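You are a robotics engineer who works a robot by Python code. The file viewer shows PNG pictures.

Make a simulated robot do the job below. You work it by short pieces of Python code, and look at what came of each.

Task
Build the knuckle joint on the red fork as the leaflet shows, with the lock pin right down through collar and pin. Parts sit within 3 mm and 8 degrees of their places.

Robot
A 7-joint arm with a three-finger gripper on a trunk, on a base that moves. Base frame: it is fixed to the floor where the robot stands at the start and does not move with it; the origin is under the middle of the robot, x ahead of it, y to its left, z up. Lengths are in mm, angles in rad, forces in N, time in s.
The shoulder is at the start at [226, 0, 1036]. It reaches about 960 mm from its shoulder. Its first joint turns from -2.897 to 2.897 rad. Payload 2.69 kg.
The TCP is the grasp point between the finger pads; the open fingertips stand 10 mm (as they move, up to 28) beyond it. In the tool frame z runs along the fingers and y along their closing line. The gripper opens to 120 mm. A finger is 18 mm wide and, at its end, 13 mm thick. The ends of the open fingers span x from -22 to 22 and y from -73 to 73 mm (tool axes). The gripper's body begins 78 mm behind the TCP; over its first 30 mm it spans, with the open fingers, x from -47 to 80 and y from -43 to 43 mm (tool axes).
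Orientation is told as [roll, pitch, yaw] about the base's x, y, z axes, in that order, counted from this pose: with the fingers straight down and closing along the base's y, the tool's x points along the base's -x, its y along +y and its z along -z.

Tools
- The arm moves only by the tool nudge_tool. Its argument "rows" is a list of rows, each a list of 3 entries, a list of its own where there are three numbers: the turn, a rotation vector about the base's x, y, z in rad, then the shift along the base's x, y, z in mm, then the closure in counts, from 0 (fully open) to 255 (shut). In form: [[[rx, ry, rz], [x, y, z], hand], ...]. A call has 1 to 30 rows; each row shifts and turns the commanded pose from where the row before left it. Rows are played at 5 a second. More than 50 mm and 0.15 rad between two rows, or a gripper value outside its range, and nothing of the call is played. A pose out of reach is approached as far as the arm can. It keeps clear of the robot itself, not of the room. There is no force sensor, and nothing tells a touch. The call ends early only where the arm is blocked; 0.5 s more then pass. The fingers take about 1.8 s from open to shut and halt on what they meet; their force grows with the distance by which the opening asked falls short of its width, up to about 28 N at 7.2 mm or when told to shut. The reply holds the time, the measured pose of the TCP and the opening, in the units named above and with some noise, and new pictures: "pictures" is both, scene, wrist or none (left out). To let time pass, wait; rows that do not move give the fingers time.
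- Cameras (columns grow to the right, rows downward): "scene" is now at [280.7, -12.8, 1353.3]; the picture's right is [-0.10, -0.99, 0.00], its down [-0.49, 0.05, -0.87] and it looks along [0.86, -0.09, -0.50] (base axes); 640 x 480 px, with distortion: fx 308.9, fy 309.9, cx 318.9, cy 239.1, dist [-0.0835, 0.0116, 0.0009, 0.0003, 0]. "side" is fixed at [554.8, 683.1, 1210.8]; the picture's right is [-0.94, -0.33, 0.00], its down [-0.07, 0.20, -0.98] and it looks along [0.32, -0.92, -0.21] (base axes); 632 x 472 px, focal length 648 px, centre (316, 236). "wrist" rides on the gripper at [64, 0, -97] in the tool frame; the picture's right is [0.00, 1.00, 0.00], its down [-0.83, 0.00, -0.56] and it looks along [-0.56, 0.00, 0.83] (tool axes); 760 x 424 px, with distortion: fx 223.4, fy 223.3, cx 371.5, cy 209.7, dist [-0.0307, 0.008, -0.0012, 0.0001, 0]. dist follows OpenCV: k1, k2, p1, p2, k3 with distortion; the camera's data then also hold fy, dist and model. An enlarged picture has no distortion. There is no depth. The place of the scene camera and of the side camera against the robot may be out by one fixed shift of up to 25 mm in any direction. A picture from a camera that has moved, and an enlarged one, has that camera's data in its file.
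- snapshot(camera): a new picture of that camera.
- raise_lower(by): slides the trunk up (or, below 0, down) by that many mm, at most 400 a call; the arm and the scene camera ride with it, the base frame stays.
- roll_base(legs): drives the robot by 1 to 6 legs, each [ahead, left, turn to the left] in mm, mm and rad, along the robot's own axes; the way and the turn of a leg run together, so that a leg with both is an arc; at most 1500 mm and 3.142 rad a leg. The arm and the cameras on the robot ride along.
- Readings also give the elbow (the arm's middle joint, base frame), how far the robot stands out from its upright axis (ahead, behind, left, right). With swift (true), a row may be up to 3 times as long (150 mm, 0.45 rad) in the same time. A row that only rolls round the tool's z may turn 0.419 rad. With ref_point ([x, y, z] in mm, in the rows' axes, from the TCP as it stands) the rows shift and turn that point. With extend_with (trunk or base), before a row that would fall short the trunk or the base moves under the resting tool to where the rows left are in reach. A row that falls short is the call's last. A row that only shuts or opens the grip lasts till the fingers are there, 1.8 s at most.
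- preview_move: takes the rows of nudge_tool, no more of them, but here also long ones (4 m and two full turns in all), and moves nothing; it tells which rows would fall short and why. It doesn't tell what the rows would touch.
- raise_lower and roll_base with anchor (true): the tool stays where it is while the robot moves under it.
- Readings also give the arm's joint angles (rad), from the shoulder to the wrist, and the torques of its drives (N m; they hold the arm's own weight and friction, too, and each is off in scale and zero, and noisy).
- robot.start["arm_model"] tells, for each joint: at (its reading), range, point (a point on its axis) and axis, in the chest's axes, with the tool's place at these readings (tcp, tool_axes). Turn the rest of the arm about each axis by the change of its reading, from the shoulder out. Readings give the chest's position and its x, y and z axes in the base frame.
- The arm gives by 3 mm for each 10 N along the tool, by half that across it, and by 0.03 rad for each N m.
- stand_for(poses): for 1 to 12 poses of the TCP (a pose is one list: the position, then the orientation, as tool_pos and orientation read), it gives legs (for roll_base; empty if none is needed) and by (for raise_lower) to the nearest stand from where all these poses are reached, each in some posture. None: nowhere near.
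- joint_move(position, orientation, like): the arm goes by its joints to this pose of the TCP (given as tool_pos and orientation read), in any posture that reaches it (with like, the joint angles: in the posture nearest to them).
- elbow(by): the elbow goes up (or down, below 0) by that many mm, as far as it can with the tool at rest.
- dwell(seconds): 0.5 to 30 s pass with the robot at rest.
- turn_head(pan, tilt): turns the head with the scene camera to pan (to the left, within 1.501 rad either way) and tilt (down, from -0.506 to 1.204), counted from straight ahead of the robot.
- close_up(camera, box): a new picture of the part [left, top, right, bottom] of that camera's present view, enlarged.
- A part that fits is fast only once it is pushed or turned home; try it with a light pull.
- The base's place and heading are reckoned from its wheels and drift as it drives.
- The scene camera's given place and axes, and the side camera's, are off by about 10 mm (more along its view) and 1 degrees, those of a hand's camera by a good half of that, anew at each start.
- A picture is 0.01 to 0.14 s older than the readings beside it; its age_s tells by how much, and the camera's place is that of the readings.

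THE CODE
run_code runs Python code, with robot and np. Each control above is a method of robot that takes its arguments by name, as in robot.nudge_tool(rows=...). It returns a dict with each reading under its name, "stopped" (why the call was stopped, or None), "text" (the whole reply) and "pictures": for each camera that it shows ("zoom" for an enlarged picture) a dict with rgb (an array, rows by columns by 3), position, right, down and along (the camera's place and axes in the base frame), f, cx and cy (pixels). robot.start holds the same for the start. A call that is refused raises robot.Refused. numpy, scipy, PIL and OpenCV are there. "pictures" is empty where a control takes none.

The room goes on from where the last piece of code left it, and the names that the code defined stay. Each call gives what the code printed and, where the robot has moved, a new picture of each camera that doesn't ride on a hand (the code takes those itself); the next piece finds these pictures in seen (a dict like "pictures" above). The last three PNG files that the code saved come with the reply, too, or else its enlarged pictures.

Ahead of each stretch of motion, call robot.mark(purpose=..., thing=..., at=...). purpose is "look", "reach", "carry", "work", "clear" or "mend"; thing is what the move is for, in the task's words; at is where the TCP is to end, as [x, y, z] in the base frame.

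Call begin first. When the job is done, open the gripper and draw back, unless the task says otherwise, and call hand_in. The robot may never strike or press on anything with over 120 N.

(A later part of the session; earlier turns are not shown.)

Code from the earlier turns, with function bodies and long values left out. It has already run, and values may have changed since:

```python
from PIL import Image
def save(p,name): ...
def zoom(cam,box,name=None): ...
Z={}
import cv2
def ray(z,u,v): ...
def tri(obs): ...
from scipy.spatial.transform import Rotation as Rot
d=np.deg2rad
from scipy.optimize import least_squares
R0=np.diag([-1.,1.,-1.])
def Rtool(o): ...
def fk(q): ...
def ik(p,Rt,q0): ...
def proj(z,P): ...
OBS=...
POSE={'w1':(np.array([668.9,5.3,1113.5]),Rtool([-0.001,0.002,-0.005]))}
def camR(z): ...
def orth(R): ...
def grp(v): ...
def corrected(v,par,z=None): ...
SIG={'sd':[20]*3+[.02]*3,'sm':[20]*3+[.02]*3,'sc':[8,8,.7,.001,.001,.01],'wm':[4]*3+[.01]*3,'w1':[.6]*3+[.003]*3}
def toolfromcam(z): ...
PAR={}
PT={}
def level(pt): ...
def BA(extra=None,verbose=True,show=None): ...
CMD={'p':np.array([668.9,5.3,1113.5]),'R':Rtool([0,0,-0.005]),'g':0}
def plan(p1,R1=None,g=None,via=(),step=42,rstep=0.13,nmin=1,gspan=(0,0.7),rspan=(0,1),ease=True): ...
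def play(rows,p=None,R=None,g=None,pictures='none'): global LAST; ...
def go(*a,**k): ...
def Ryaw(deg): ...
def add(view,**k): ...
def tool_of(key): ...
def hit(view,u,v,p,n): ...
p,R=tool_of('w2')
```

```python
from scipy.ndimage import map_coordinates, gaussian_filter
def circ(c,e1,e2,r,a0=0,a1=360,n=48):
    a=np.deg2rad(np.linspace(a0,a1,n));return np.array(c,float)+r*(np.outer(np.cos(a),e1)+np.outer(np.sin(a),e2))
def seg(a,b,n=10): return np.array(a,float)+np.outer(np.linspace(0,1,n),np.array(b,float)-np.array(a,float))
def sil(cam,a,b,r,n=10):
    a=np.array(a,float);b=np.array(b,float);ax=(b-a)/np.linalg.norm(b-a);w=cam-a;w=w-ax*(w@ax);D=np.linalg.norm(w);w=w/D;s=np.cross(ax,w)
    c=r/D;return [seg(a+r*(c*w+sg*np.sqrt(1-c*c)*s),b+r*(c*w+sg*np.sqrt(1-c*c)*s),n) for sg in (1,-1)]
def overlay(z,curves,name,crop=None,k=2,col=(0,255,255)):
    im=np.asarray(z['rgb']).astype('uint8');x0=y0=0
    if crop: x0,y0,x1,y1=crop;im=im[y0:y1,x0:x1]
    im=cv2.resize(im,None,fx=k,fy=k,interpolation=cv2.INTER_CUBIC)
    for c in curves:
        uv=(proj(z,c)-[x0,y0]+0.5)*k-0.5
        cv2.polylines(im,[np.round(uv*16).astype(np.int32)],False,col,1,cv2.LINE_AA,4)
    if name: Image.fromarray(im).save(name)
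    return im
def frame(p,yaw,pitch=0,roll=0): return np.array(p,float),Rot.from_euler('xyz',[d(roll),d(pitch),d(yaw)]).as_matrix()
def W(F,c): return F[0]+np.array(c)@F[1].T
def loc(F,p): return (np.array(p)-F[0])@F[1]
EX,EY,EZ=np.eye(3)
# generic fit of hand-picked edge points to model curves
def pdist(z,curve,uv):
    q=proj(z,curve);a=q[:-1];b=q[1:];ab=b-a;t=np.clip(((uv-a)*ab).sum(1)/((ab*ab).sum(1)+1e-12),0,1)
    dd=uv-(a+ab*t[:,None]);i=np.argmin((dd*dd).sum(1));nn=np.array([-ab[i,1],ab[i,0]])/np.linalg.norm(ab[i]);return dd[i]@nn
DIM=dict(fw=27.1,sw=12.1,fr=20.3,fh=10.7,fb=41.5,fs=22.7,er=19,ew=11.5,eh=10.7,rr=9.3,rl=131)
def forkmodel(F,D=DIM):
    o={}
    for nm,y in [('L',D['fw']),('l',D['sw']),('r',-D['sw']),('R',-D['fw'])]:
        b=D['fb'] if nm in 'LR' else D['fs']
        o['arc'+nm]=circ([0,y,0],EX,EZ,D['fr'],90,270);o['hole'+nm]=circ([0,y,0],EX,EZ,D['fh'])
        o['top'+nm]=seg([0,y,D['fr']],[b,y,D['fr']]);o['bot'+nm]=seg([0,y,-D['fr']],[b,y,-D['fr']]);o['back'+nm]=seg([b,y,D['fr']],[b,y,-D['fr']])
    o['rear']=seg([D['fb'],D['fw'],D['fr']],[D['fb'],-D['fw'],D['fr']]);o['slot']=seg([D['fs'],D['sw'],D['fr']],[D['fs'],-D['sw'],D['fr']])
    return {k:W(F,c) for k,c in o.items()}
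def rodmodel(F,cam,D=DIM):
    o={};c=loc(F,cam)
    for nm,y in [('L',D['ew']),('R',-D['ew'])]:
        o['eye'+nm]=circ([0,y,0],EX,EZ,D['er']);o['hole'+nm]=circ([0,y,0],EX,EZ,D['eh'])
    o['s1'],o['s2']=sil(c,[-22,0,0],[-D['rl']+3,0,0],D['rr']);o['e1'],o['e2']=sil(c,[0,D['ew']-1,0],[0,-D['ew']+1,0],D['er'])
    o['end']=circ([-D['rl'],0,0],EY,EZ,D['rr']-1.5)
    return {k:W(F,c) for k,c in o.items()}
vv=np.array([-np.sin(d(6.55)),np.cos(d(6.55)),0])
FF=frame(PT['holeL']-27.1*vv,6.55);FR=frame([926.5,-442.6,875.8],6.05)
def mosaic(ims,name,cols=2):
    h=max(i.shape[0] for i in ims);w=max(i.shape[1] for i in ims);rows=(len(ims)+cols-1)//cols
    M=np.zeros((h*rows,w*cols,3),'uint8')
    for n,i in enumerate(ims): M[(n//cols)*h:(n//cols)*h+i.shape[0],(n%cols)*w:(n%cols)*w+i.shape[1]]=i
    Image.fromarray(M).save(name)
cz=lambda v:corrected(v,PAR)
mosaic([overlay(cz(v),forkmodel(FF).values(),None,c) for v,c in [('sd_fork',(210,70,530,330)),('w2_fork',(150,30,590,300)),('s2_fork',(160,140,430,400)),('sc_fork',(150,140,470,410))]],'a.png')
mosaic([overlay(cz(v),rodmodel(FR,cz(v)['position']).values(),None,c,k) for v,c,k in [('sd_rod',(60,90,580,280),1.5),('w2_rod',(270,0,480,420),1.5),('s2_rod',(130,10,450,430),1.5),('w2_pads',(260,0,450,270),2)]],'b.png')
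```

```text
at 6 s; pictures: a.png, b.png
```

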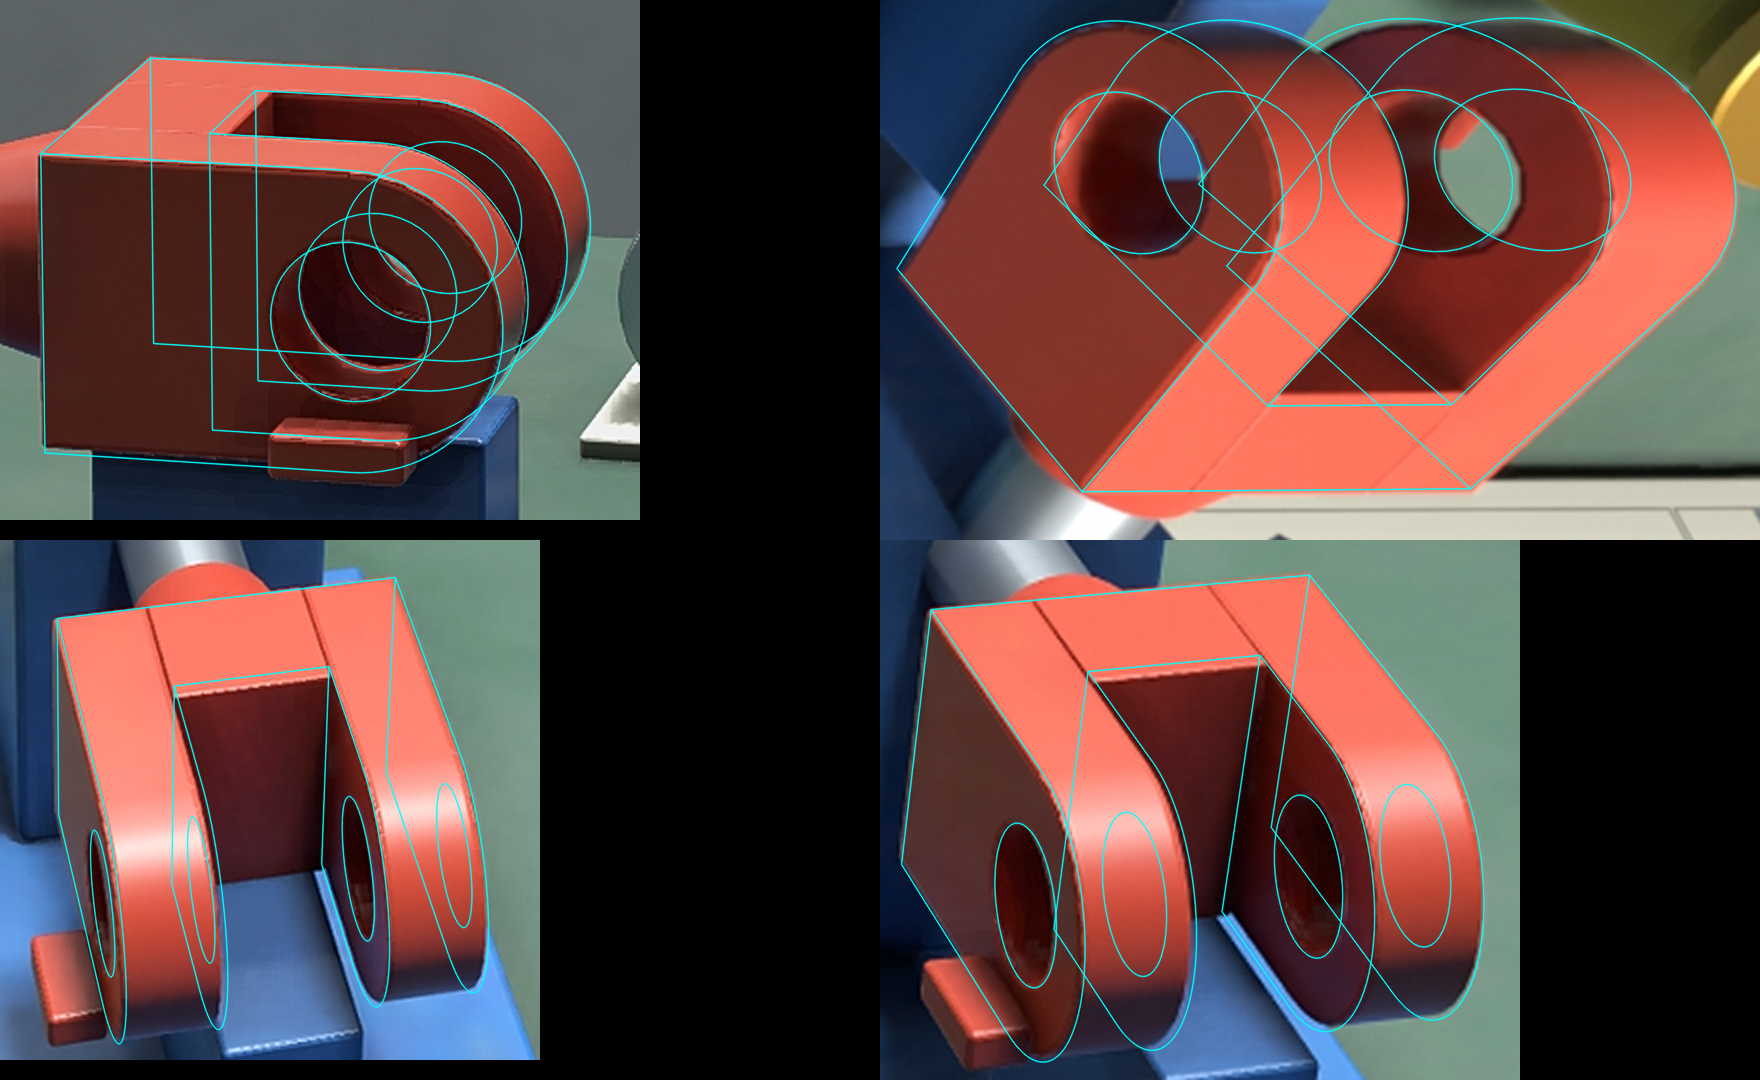

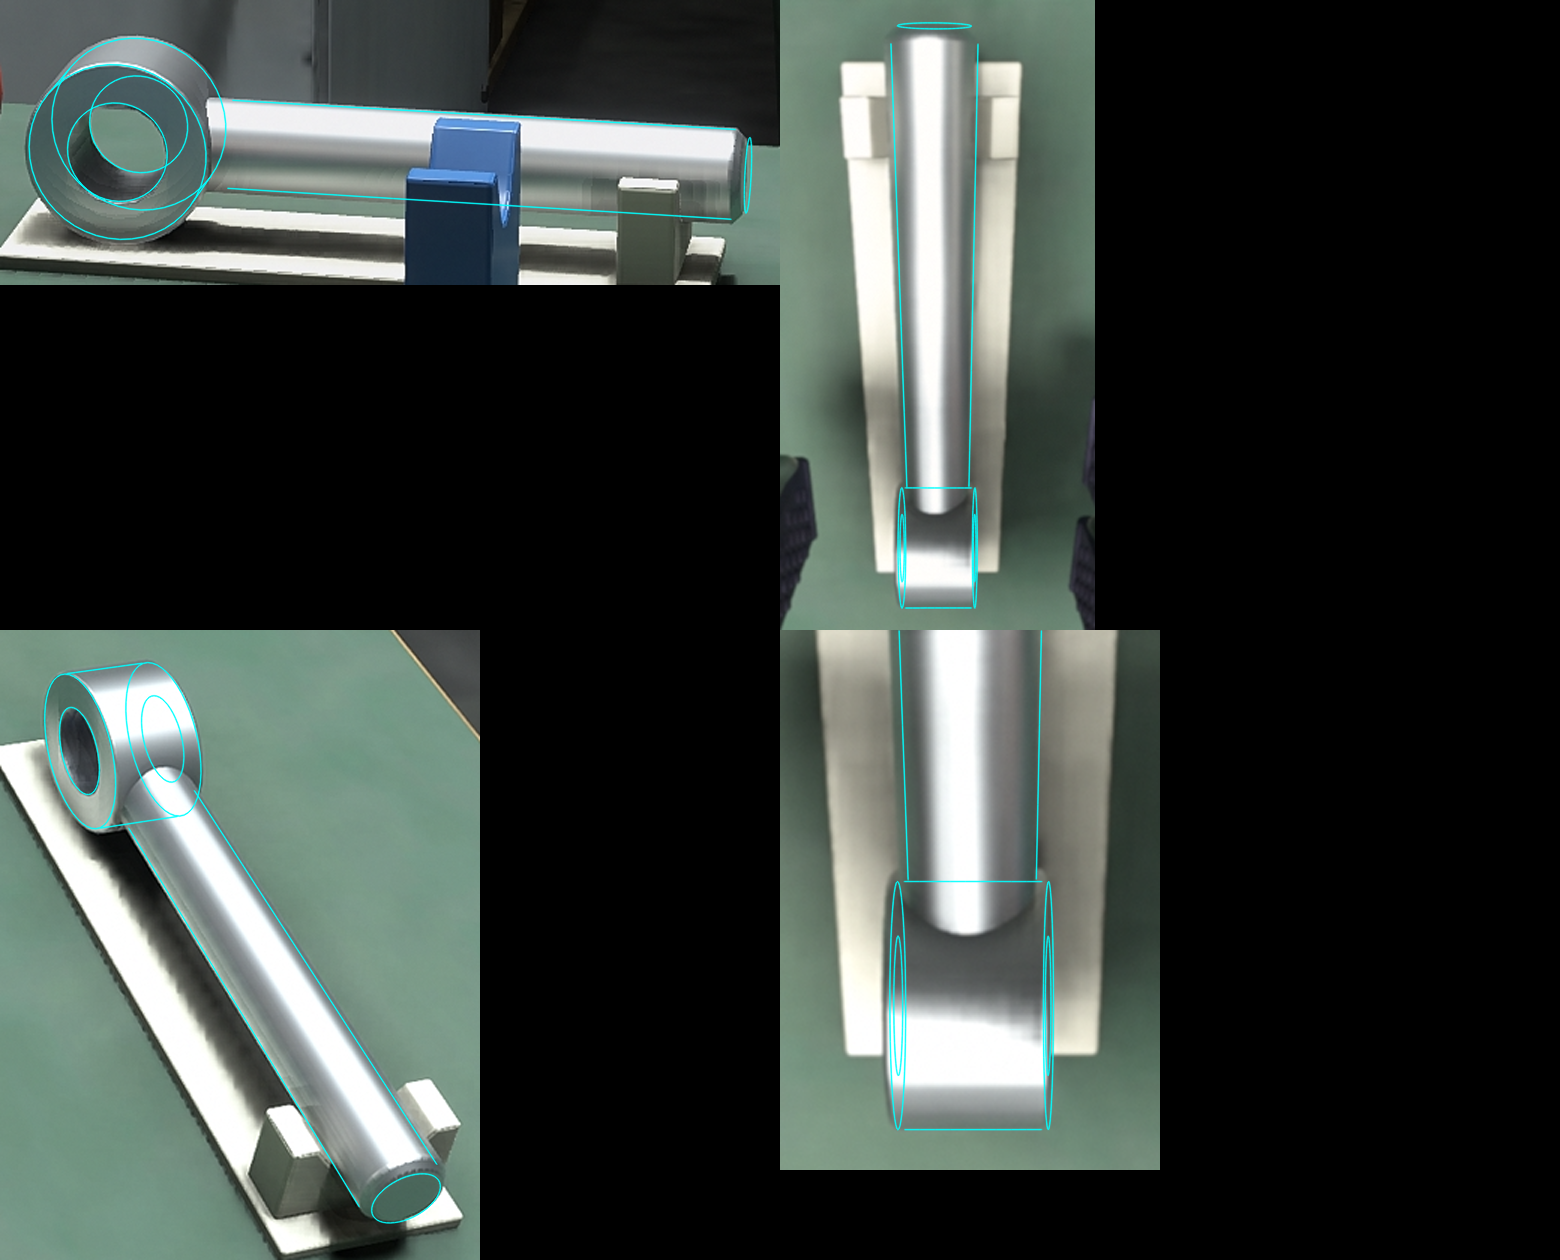

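```python
def sd_fork(Q,D):
    x,y,z=Q[...,0],Q[...,1],Q[...,2]
    prof=np.where(x<0,np.hypot(x,z)-D['fr'],np.maximum(np.abs(z)-D['fr'],x-D['fb']))
    s=np.maximum(prof,np.abs(y)-D['fw']);s=np.maximum(s,D['fh']-np.hypot(x,z))
    s=np.maximum(s,-np.maximum(np.abs(y)-D['sw'],x-D['fs']))
    blk=np.maximum.reduce([np.abs(y)-10.5,z+D['er'],-20-x,x-38])
    lug=np.maximum.reduce([np.abs(y-D['fw']-4)-4,np.abs(z+17.5)-3,np.abs(x)-9.5])
    return np.minimum.reduce([s,blk,lug])
def sd_rod(Q,D):
    x,y,z=Q[...,0],Q[...,1],Q[...,2];r=np.hypot(x,z)
    e=np.maximum.reduce([r-D['er'],D['eh']-r,np.abs(y)-D['ew']])
    return np.minimum(e,np.maximum.reduce([np.hypot(y,z)-D['rr'],x+14,-D['rl']-x]))
def sd_fing(Q,gap):
    x,y,z=Q[...,0],Q[...,1],Q[...,2];h=gap/2
    a=np.maximum.reduce([np.abs(np.abs(x)-13)-10,h-1-y,y-h-16,z-29,-90-z]);b=np.maximum.reduce([np.abs(x)-10,h-1+y,-y-h-16,z-29,-90-z])
    return np.minimum(a,b)
TS=np.r_[np.arange(0.6,30,0.6),np.arange(30,200,2.)]
def visible(P,cam,occ):
    dd=cam-P;L=np.linalg.norm(dd,axis=1,keepdims=True);dd=dd/L
    Q=P[:,None,:]+dd[:,None,:]*np.minimum(TS[None,:],L-30)[:,:,None];ok=np.ones(len(P),bool)
    for F,fn in occ: ok&=(fn((Q-F[0])@F[1]).min(1)>-0.12)
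    return ok
def dens(c,n):
    t=np.linspace(0,len(c)-1,n+2)[1:-1];i=np.minimum(t.astype(int),len(c)-2);f=(t-i)[:,None];return c[i]*(1-f)+c[i+1]*f,c[i+1]-c[i]
def edges(z,curves,occ,rad,use=None,n=24,thr=2.0):
    if '_g' not in z: z['_g']=gaussian_filter(np.sqrt(np.asarray(z['rgb']).astype(float)*255),(0.8,0.8,0))
    G=z['_g'];out=[];s=np.arange(-rad-1,rad+1.01,0.25)
    for k,c in curves.items():
        if use is not None and not use(k): continue
        P,T=dens(c,n);ok=visible(P,z['position'],occ);uv=proj(z,P);t=proj(z,P+T/np.linalg.norm(T,axis=1,keepdims=True)*0.1)-uv;t/=np.linalg.norm(t,axis=1,keepdims=True)+1e-12;nn=np.c_[-t[:,1],t[:,0]]
        for i in np.where(ok)[0]:
            if not(rad+3<uv[i,0]<G.shape[1]-rad-3 and rad+3<uv[i,1]<G.shape[0]-rad-3): continue
            pr=0
            for o in (-1.5,0,1.5):
                q=uv[i]+o*t[i]+s[:,None]*nn[i];pr=pr+np.stack([map_coordinates(G[...,ch],[q[:,1],q[:,0]],order=1) for ch in range(3)],1)/3
            g=np.linalg.norm(pr[4:]-pr[:-4],axis=1)/np.sqrt(3);ss=s[2:-2]
            pk=[j for j in range(1,len(g)-1) if g[j]>=g[j-1] and g[j]>g[j+1] and g[j]>thr]
            if not pk: continue
            j=max(pk,key=lambda j:g[j]*np.exp(-0.5*(ss[j]/(0.7*rad))**2))
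            out.append((k,i,uv[i]+ss[j]*nn[i],nn[i]))
    return out
def efit(x0,build,views,free,rads=(6,4,3,2.5),use=None,n=24,prior=None,verbose=True,thr=2.0):
    # build(x,z)->(curves,occ); views: dict name->camera
    x=dict(x0)
    for rad in rads:
        E={}
        for v,z in views.items():
            c,occ=build(x,z);E[v]=edges(z,c,occ,rad,(lambda k:use(v,k)) if use else None,n,thr)
        def f(a,split=False):
            y=dict(x);y.update(zip(free,a));r={}
            for v,z in views.items():
                if not E[v]: continue
                c,_=build(y,z);dn={k:dens(c[k],n)[0] for k in set(e[0] for e in E[v])}
                uv=proj(z,np.array([dn[k][i] for k,i,_,_ in E[v]]));r[v]=((uv-np.array([e[2] for e in E[v]]))*np.array([e[3] for e in E[v]])).sum(1)
            if split: return r
            pr=[(y[k]-x0[k])/((prior or {}).get(k,50.)) for k in free]
            return np.r_[np.concatenate(list(r.values())),pr]
        s=least_squares(f,[x[k] for k in free],loss='soft_l1',f_scale=0.7,x_scale=1.0,diff_step=None);x.update(zip(free,s.x))
    if verbose:
        sd=np.sqrt(np.diag(np.linalg.pinv(s.jac.T@s.jac)))
        print(' '.join(f'{k}={x[k]:.2f}({e:.2f})' for k,e in zip(free,sd)));print('  ',{v:(len(r),round(float(np.median(np.abs(r))),2)) for v,r in f(s.x,True).items()})
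    return x,E
def FX(x,pre=''): return frame([x[pre+'x'],x[pre+'y'],x[pre+'z']],x[pre+'yaw'],x[pre+'pitch'],x[pre+'roll'])
def pose6(F,pre=''):
    e=np.rad2deg(Rot.from_matrix(F[1]).as_euler('xyz'));return {pre+'x':F[0][0],pre+'y':F[0][1],pre+'z':F[0][2],pre+'yaw':e[2],pre+'pitch':e[1],pre+'roll':e[0]}
def bfork(x,z): F=FX(x);return forkmodel(F,x),[(F,lambda Q:sd_fork(Q,x))]
def brod(x,z): F=FX(x);return rodmodel(F,z['position'],x),[(F,lambda Q:sd_rod(Q,x))]
DIM['fs']=20.5
xf,E=efit({**DIM,**pose6(FF)},bfork,{v:cz(v) for v in ['sd_fork','w2_fork','s2_fork','sc_fork','w1_fork']},['x','y','z','yaw','fw','sw','fr','fh','fb','fs'])
xr,E=efit({**DIM,**pose6(FR)},brod,{v:cz(v) for v in ['sd_rod','w2_rod','s2_rod','sc_rod','w2_pads','sd_grip2']},['x','y','z','yaw','pitch','roll','er','ew','eh','rr','rl'])
for v in ['sd_fork','w2_fork','s2_fork','sc_fork','w1_fork']:
    efit(xf,bfork,{v:cz(v)},['fw','sw','fr','fh','x','y','z'],rads=(3,2.5),prior=dict(x=.3,y=.3,z=.3))
```

```text
x=913.81(0.03) y=-242.71(0.02) z=931.08(0.02) yaw=6.67(0.04) fw=27.33(0.02) sw=12.53(0.02) fr=19.81(0.02) fh=10.46(0.04) fb=41.96(0.05) fs=20.20(0.06)
   {'sd_fork': (307, 0.47), 'w2_fork': (325, 0.56), 's2_fork': (362, 0.52), 'sc_fork': (363, 0.27), 'w1_fork': (273, 0.99)}
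x=926.61(0.05) y=-443.14(0.06) z=875.17(0.05) yaw=6.25(0.05) pitch=0.07(0.04) roll=-0.70(0.20) er=19.63(0.04) ew=11.60(0.05) eh=10.60(0.06) rr=9.95(0.03) rl=130.19(0.08)
   {'sd_rod': (167, 0.66), 'w2_rod': (101, 0.29), 's2_rod': (157, 0.53), 'sc_rod': (162, 0.53), 'w2_pads': (63, 0.68), 'sd_grip2': (165, 0.47)}
fw=27.71(0.12) sw=12.39(0.12) fr=19.87(0.03) fh=10.35(0.06) x=913.80(0.11) y=-242.75(0.28) z=931.05(0.09)
   {'sd_fork': (307, 0.27)}
fw=27.30(0.06) sw=12.36(0.05) fr=19.80(0.04) fh=10.85(0.06) x=913.81(0.16) y=-243.01(0.29) z=931.20(0.18)
   {'w2_fork': (325, 0.51)}
fw=27.30(0.03) sw=12.56(0.03) fr=19.70(0.06) fh=9.99(0.14) x=913.85(0.22) y=-242.49(0.03) z=931.09(0.21)
   {'s2_fork': (363, 0.26)}
fw=27.30(0.03) sw=12.64(0.03) fr=19.75(0.04) fh=10.22(0.07) x=913.79(0.24) y=-242.70(0.09) z=931.12(0.16)
   {'sc_fork': (363, 0.24)}
fw=27.43(0.06) sw=12.50(0.06) fr=19.63(0.07) fh=10.29(0.11) x=913.65(0.34) y=-243.06(0.25) z=931.36(0.29)
   {'w1_fork': (268, 0.32)}
at 6 s; pictures: none, as the robot has not moved
```

```python
for k in ['fw','sw','fr','fh','fb','fs']: DIM[k]=xf[k]
for k in ['er','ew','eh','rr','rl']: DIM[k]=xr[k]
FF=FX(xf);FR=FX(xr)
tgt=np.array([875.4,-447.9,892.])
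robot.mark(purpose='reach',thing='eye rod',at=tgt.tolist())
rows=plan(tgt,Ryaw(6.45),g=165,step=22)[0]+[[[0,0,0],[0,0,0],255]]
r=play(rows)
Z['w3_rod']=zoom('wrist',[250,0,490,300],'a.png')
Z['s4_grip']=zoom('scene',[385,290,485,395],'b.png')
Z['sd_grip3']=zoom('side',[315,240,420,320],'c.png')
```

```text
stopped None | rows 6 | cmd [ 875.4 -447.9  892. ] [0.   0.   6.45] | meas [876.8, -447.3, 892.7] [-0.11  0.4   6.3 ] gap 19.6
   q [-0.319, 1.82, 1.571, 1.641, 1.318, 1.552, 1.705] tau [0.23, 16.87, -11.76, -2.03, -0.07, -0.19, -0.14] chest [314.3, -178.9, 1035.7]
at 8 s; pictures: scene, side, a.png, b.png, c.png
```

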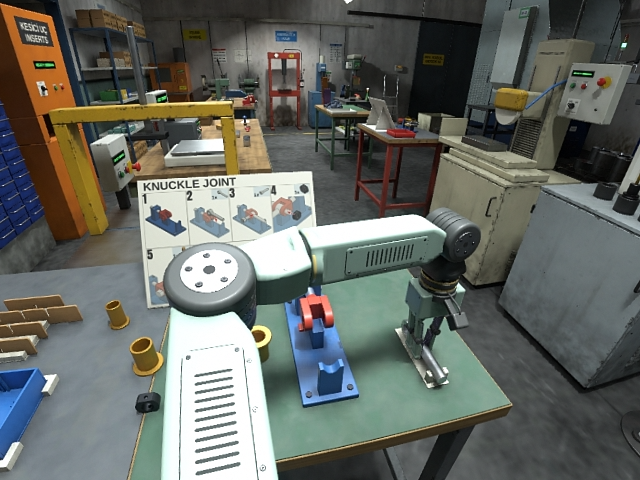

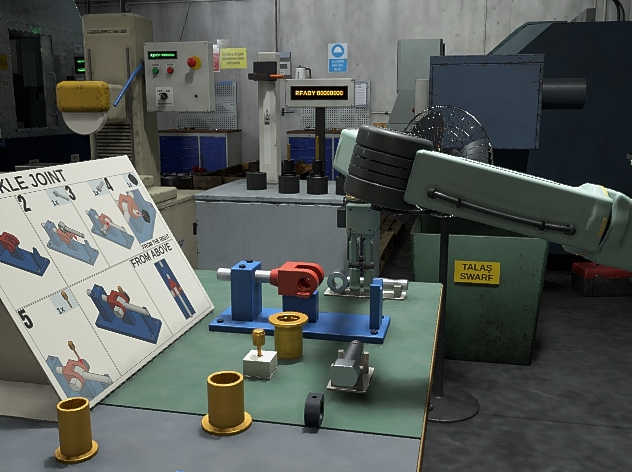

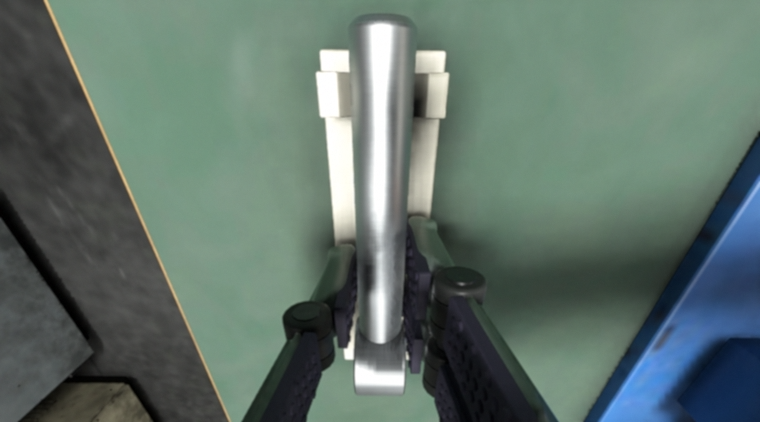

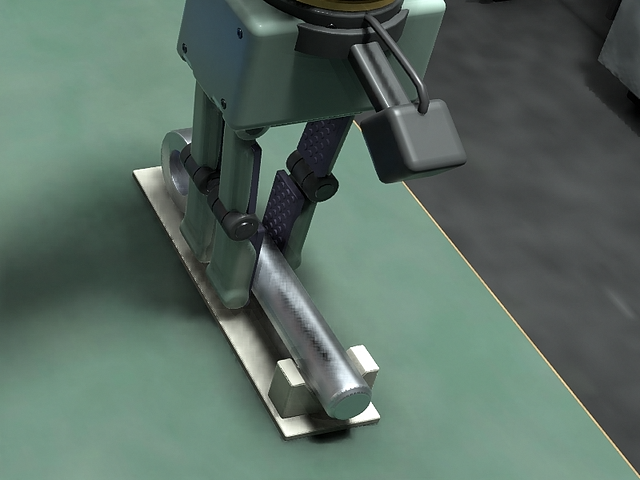

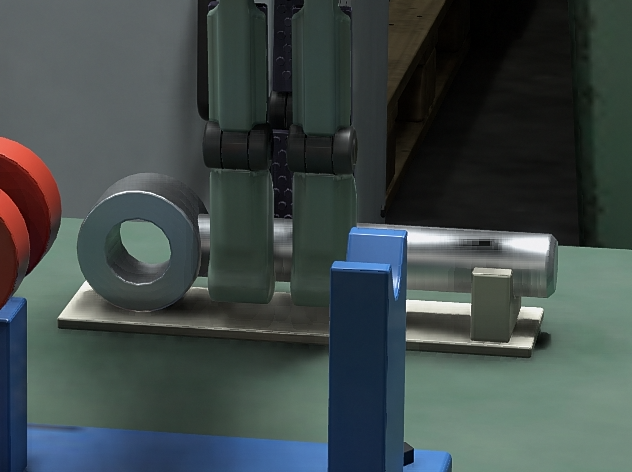

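```python
tgt=np.array([862.6,-248.2,994.])
robot.mark(purpose='carry',thing='eye rod',at=tgt.tolist())
r=go(tgt,Ryaw(6.8),via=[[875.4,-447.5,930],[872,-400,995],[864,-290,1006]],step=38)
Z['w4_eye']=zoom('wrist',[290,150,450,290],'a.png')
Z['s5_fork']=zoom('scene',[275,265,365,385],'b.png')
Z['sd_4']=zoom('side',[265,205,400,310],'c.png')
Z['w4_all']=zoom('wrist',[250,0,490,300])
```

```text
stopped None | rows 10 | cmd [ 862.6 -248.2  994. ] [0.  0.  6.8] | meas [863.4, -247.6, 994.5] [0.11 0.11 6.76] gap 19.6
   q [-0.838, 1.894, 1.304, 1.834, 1.183, 1.733, 1.946] tau [0.04, 15.42, -12.51, -3.07, -0.03, 0.04, -0.11] chest [314.6, -180.1, 1034.5]
at 11 s; pictures: scene, side, a.png, b.png, c.png
```

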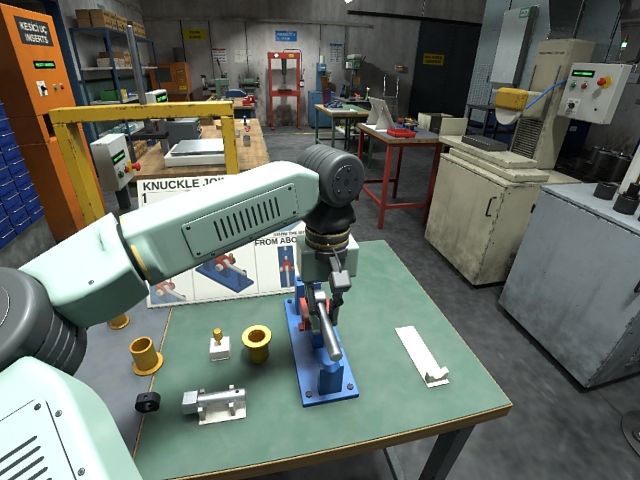

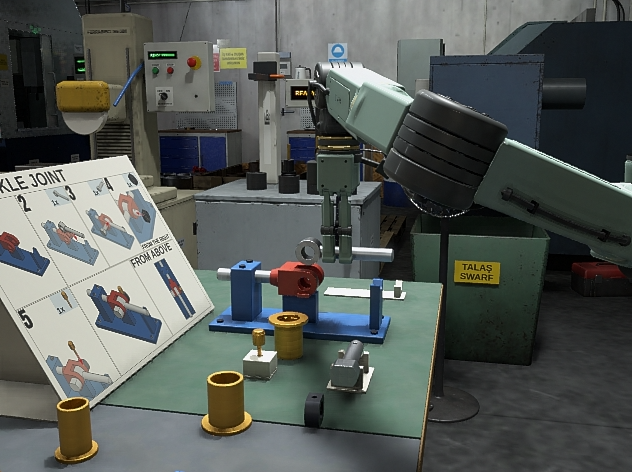

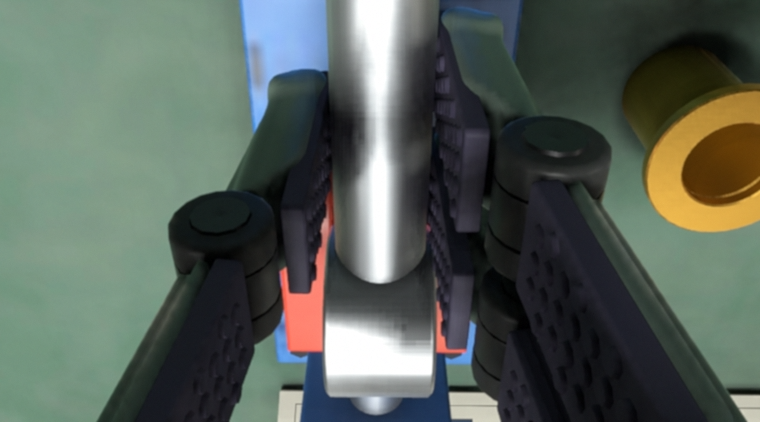

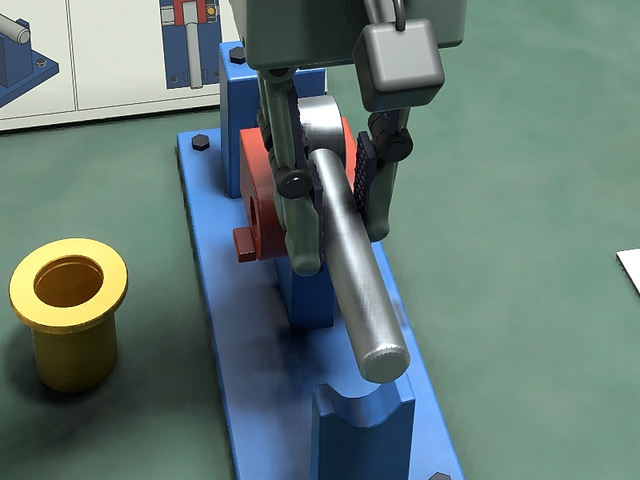

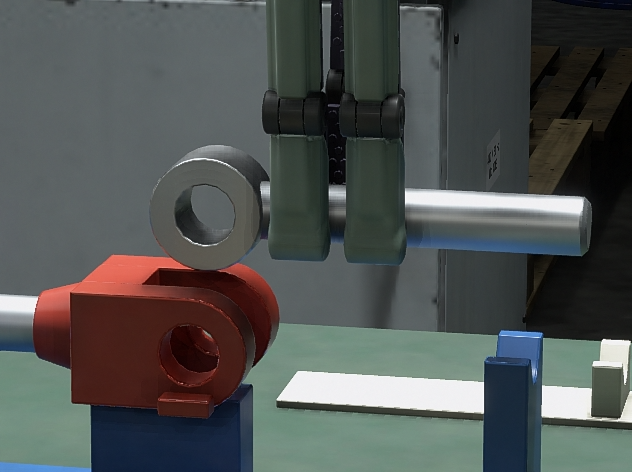

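```python
def toolF(): 
    r=LAST;return np.array(r['tool_pos'],float),Rtool(r['orientation'])
def occ_f(): 
    g=LAST['finger_gap'];return (toolF(),lambda Q:sd_fing(Q,g))
def occ_fork(): return (FF,lambda Q:sd_fork(Q,DIM))
def register(v,occ=(),sig=1.0,use=None,rads=(6,4,3,2.5),rot=False,model=None):
    z=cz(v);x0={**DIM,**pose6(FF)}
    def b(x,z):
        F=FX(x);return (model or forkmodel)(F,x),[(F,lambda Q:sd_fork(Q,x))]+list(occ)
    x,E=efit(x0,b,{v:z},['x','y','z']+(['yaw','pitch','roll'] if rot else []),prior=dict(x=sig,y=sig,z=sig,yaw=.3,pitch=.3,roll=.3),use=use,rads=rads)
    F=FX(x);Rd=FF[1]@F[1].T
    z['position']=FF[0]+Rd@(z['position']-F[0])
    for k in ('right','down','along'): z[k]=Rd@z[k]
    print('   shift',(FF[0]-F[0]).round(2));return z
def rel(F): 
    e=np.rad2deg(Rot.from_matrix(FF[1].T@F[1]).as_euler('xyz'));return 'uvw',loc(FF,F[0]).round(2),'roll,pitch,yaw',e.round(2)
Fg=frame(FF[0]+[-0.7,0.9,45.8],6.7)
oc=[occ_f(),(Fg,lambda Q:sd_rod(Q,DIM)-1)]
V={v:register(v,oc) for v in ['sd_4','s5_fork','w4_eye']}
def brod2(x,z): F=FX(x);return rodmodel(F,z['position'],x),[(F,lambda Q:sd_rod(Q,x)),occ_f(),occ_fork()]
xr2,E=efit({**DIM,**pose6(Fg)},brod2,V,['x','y','z','yaw','pitch','roll'],rads=(8,5,3,2.5));print(rel(FX(xr2)))
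xr3,E=efit(xr2,brod2,{v:cz(v) for v in ['sd_4','s5_fork','w4_eye','w4_all']},['x','y','z','yaw','pitch','roll']);print(rel(FX(xr3)))
def show(V,fn,name,crops={},k=2,cols=2):
    ims=[]
    for v,z in V.items():
        cs,occ=fn(z);out=[]
        for c in cs:
            P,_=dens(c,60);ok=visible(P,z['position'],occ)
            out+=[P[i:i+2] for i in range(0,59) if ok[i] and ok[i+1] and i%3!=2]
        ims.append(overlay(z,out,None,crops.get(v),k))
    mosaic(ims,name,cols)
def both(z):
    c,o=brod2(xr2,z);return list(c.values())+list(forkmodel(FF).values()),o
show(V,both,'a.png',{'sd_4':(50,120,610,430),'s5_fork':(210,70,450,400),'w4_eye':(240,100,520,422)})
```

```text
x=913.19(0.37) y=-240.92(0.96) z=931.66(0.27)
   {'sd_4': (277, 0.5)}
   shift [ 0.62 -1.79 -0.57]
x=913.91(0.68) y=-242.58(0.07) z=931.07(0.59)
   {'s5_fork': (124, 0.23)}
   shift [-0.1  -0.12  0.02]
Traceback (most recent call last):
  File "code27", line 19, in <module>
    V={v:register(v,oc) for v in ['sd_4','s5_fork','w4_eye']}
         ~~~~~~~~^^^^^^
  File "code27", line 10, in register
    x,E=efit(x0,b,{v:z},['x','y','z']+(['yaw','pitch','roll'] if rot else []),prior=dict(x=sig,y=sig,z=sig,yaw=.3,pitch=.3,roll=.3),use=use,rads=rads)
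        ~~~~^^^^^^^^^^^^^^^^^^^^^^^^^^^^^^^^^^^^^^^^^^^^^^^^^^^^^^^^^^^^^^^^^^^^^^^^^^^^^^^^^^^^^^^^^^^^^^^^^^^^^^^^^^^^^^^^^^^^^^^^^^^^^^^^^^^^^^^^^^
  File "code24", line 58, in efit
    s=least_squares(f,[x[k] for k in free],loss='soft_l1',f_scale=0.7,x_scale=1.0,diff_step=None);x.update(zip(free,s.x))
  File "code24", line 57, in f
    return np.r_[np.concatenate(list(r.values())),pr]
                 ~~~~~~~~~~~~~~^^^^^^^^^^^^^^^^^^
ValueError: need at least one array to concatenate
at 11 s; pictures: none, as the robot has not moved
```

```python
V={'sd_4':cz('sd_4'),'s5_fork':register('s5_fork',oc,sig=.3)}
z=cz('w4_eye');print('rear corners pred',proj(z,W(FF,[[DIM['fb'],-DIM['fw'],DIM['fr']],[DIM['fb'],DIM['fw'],DIM['fr']]])).round(1))
print(np.asarray(z['rgb'])[343,283:297].tolist(),np.asarray(z['rgb'])[343,460:474].tolist())
def brod2(x,z): F=FX(x);return rodmodel(F,z['position'],x),[(F,lambda Q:sd_rod(Q,x)),occ_f(),occ_fork()]
xr2,E=efit({**DIM,**pose6(Fg)},brod2,V,['x','y','z','yaw','pitch','roll'],rads=(8,5,3,2.5));print(rel(FX(xr2)))
xr3,E=efit(xr2,brod2,{v:cz(v) for v in ['sd_4','s5_fork','w4_eye','w4_all']},['x','y','z','yaw','pitch','roll']);print(rel(FX(xr3)))
def show(V,fn,name,crops={},k=2,cols=2):
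    ims=[]
    for v,z in V.items():
        cs,occ=fn(z);out=[]
        for c in cs:
            P,_=dens(c,60);ok=visible(P,z['position'],occ)
            out+=[P[i:i+2] for i in range(0,59) if ok[i] and ok[i+1] and i%3!=2]
        ims.append(overlay(z,out,None,crops.get(v),k))
    mosaic(ims,name,cols)
def both(z):
    c,o=brod2(xr2,z);return list(c.values())+list(forkmodel(FF).values()),o[:1]+o[2:]
V['w4_eye']=z
show(V,both,'a.png',{'sd_4':(50,120,610,430),'s5_fork':(210,70,450,400),'w4_eye':(240,100,520,422)})
```

```text
x=913.85(0.25) y=-242.58(0.06) z=931.11(0.23)
   {'s5_fork': (124, 0.24)}
   shift [-0.04 -0.12 -0.03]
rear corners pred [[290.  354.8]
 [469.2 356.4]]
[[97, 149, 217], [103, 147, 213], [120, 143, 205], [159, 138, 187], [198, 121, 147], [228, 107, 109], [246, 107, 93], [255, 117, 98], [255, 125, 105], [255, 125, 106], [255, 126, 107], [254, 126, 106], [254, 127, 106], [255, 127, 107]] [[78, 76, 91], [76, 73, 88], [77, 74, 89], [74, 72, 86], [73, 72, 86], [67, 69, 89], [64, 77, 107], [88, 115, 161], [110, 152, 211], [109, 159, 224], [106, 158, 225], [109, 160, 225], [112, 158, 219], [94, 131, 180]]
x=911.60(0.07) y=-242.57(0.17) z=976.45(0.08) yaw=6.79(0.11) pitch=-0.14(0.06) roll=-0.06(0.39)
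   {'sd_4': (164, 0.47), 's5_fork': (65, 0.23)}
('uvw', array([-2.18,  0.4 , 45.36]), 'roll,pitch,yaw', array([-0.06, -0.14,  0.12]))
x=911.70(0.06) y=-242.66(0.12) z=975.56(0.06) yaw=7.05(0.09) pitch=0.26(0.05) roll=2.40(0.36)
   {'sd_4': (163, 0.7), 's5_fork': (64, 1.26), 'w4_eye': (45, 1.19), 'w4_all': (68, 0.6)}
('uvw', array([-2.09,  0.29, 44.47]), 'roll,pitch,yaw', array([2.4 , 0.26, 0.38]))
at 11 s; pictures: none, as the robot has not moved
```

View /workdir/runs/start0/a.png

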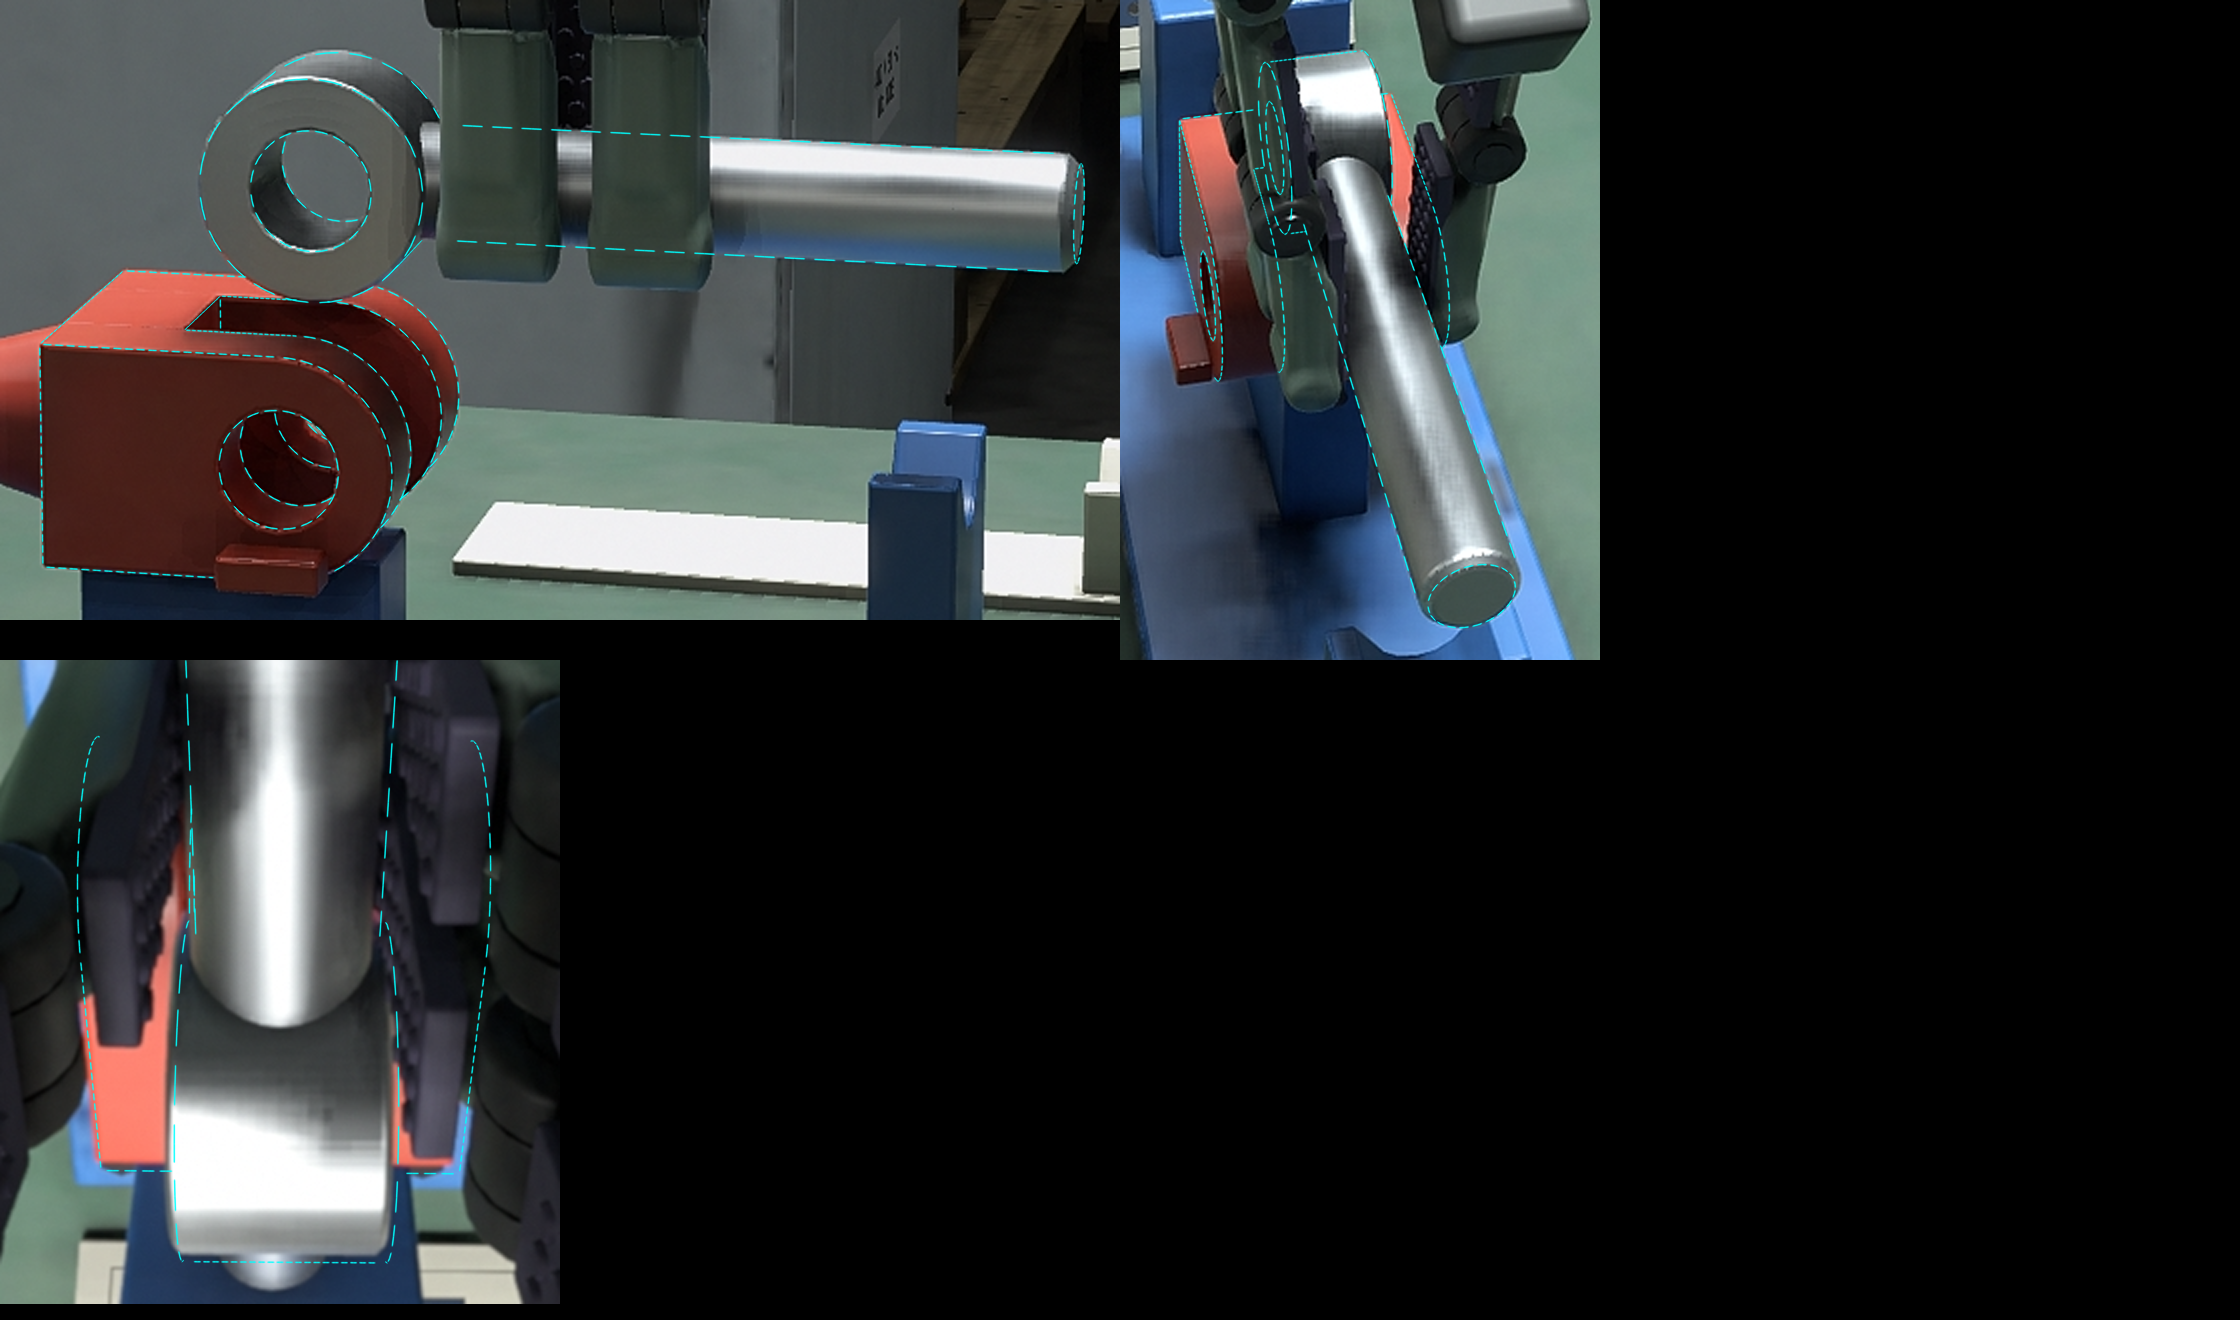

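```python
U,Vv=FF[1][:,0],FF[1][:,1]
def uvw(a,b,c): return a*U+b*Vv+c*EZ
p=CMD['p'].copy();tgt=p+uvw(1.6,-0.3,-45.0)
robot.mark(purpose='carry',thing='eye rod',at=tgt.tolist())
r=go(tgt,Ryaw(6.7),via=[p+uvw(0.9,-0.3,-8),p+uvw(1.2,-0.3,-30)],step=9)
Z['w5_eye']=zoom('wrist',[290,150,450,290],'a.png')
Z['s6_fork']=zoom('scene',[275,280,365,395],'b.png')
Z['sd_5']=zoom('side',[265,230,400,330],'c.png')
```

```text
stopped None | rows 7 | cmd [ 864.2 -248.3  949. ] [0.  0.  6.7] | meas [864.9, -247.9, 950.2] [0.23 0.34 6.76] gap 19.6
   q [-0.841, 1.838, 1.372, 1.883, 1.25, 1.676, 1.934] tau [0.39, 15.27, -12.55, -2.7, 0.12, -0.32, -0.14] chest [314.6, -180.0, 1034.5]
at 13 s; pictures: scene, side, a.png, b.png, c.png
```

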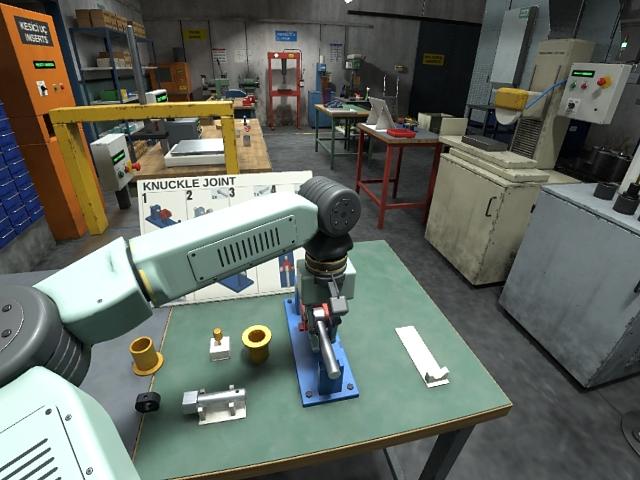

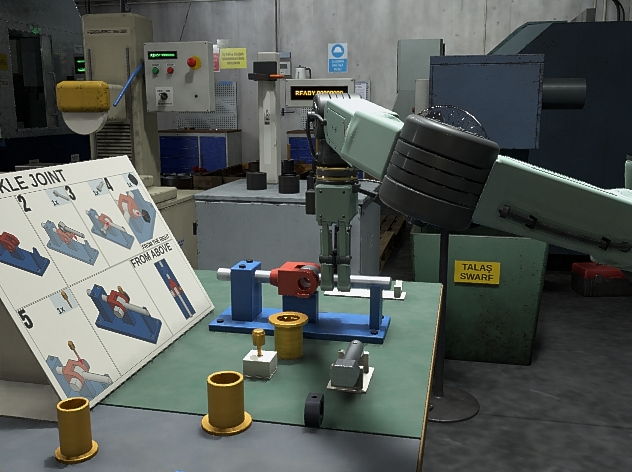

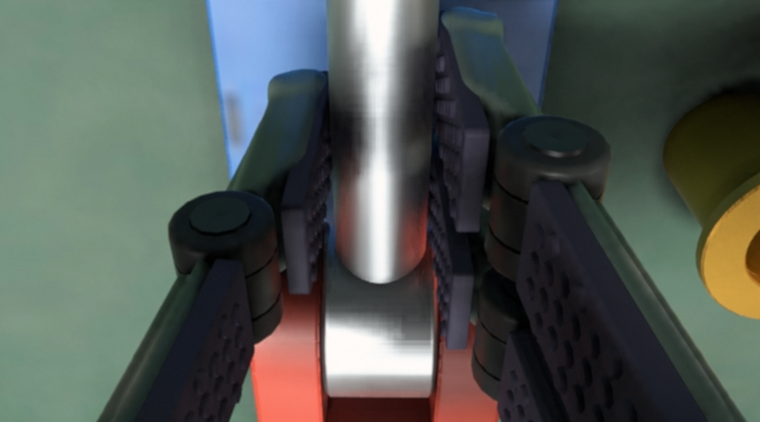

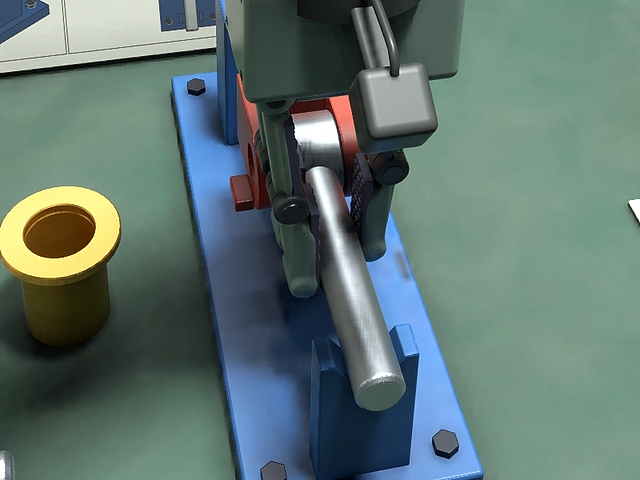

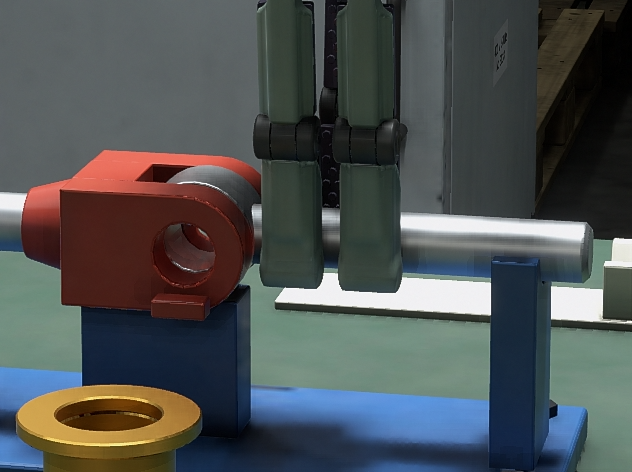

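```python
Fg=frame(FF[0]+uvw(-0.6,0,0.5),6.7)
oc=[occ_f(),(Fg,lambda Q:sd_rod(Q,DIM))]
Z['sd_5b']=zoom('side',[262,245,367,324])
V={'sd_5':cz('sd_5'),'sd_5b':cz('sd_5b'),'s6_fork':register('s6_fork',oc,sig=.3)}
xr2,E=efit({**DIM,**pose6(Fg)},brod2,V,['x','y','z','yaw','pitch'],rads=(5,3,2.5));print(rel(FX(xr2)))
show({k:V[k] for k in ['sd_5b','s6_fork']},both,'a.png',{'sd_5b':(80,70,400,320),'s6_fork':(210,70,450,420)},k=3)
```

```text
x=913.90(0.28) y=-242.55(0.05) z=931.14(0.25)
   {'s6_fork': (142, 0.23)}
   shift [-0.09 -0.16 -0.05]
x=913.78(0.07) y=-242.80(0.16) z=931.47(0.08) yaw=6.69(0.10) pitch=0.17(0.06)
   {'sd_5': (94, 0.52), 'sd_5b': (56, 0.53), 's6_fork': (65, 0.23)}
('uvw', array([-0.04, -0.09,  0.39]), 'roll,pitch,yaw', array([0.  , 0.17, 0.02]))
at 13 s; pictures: a.png
```

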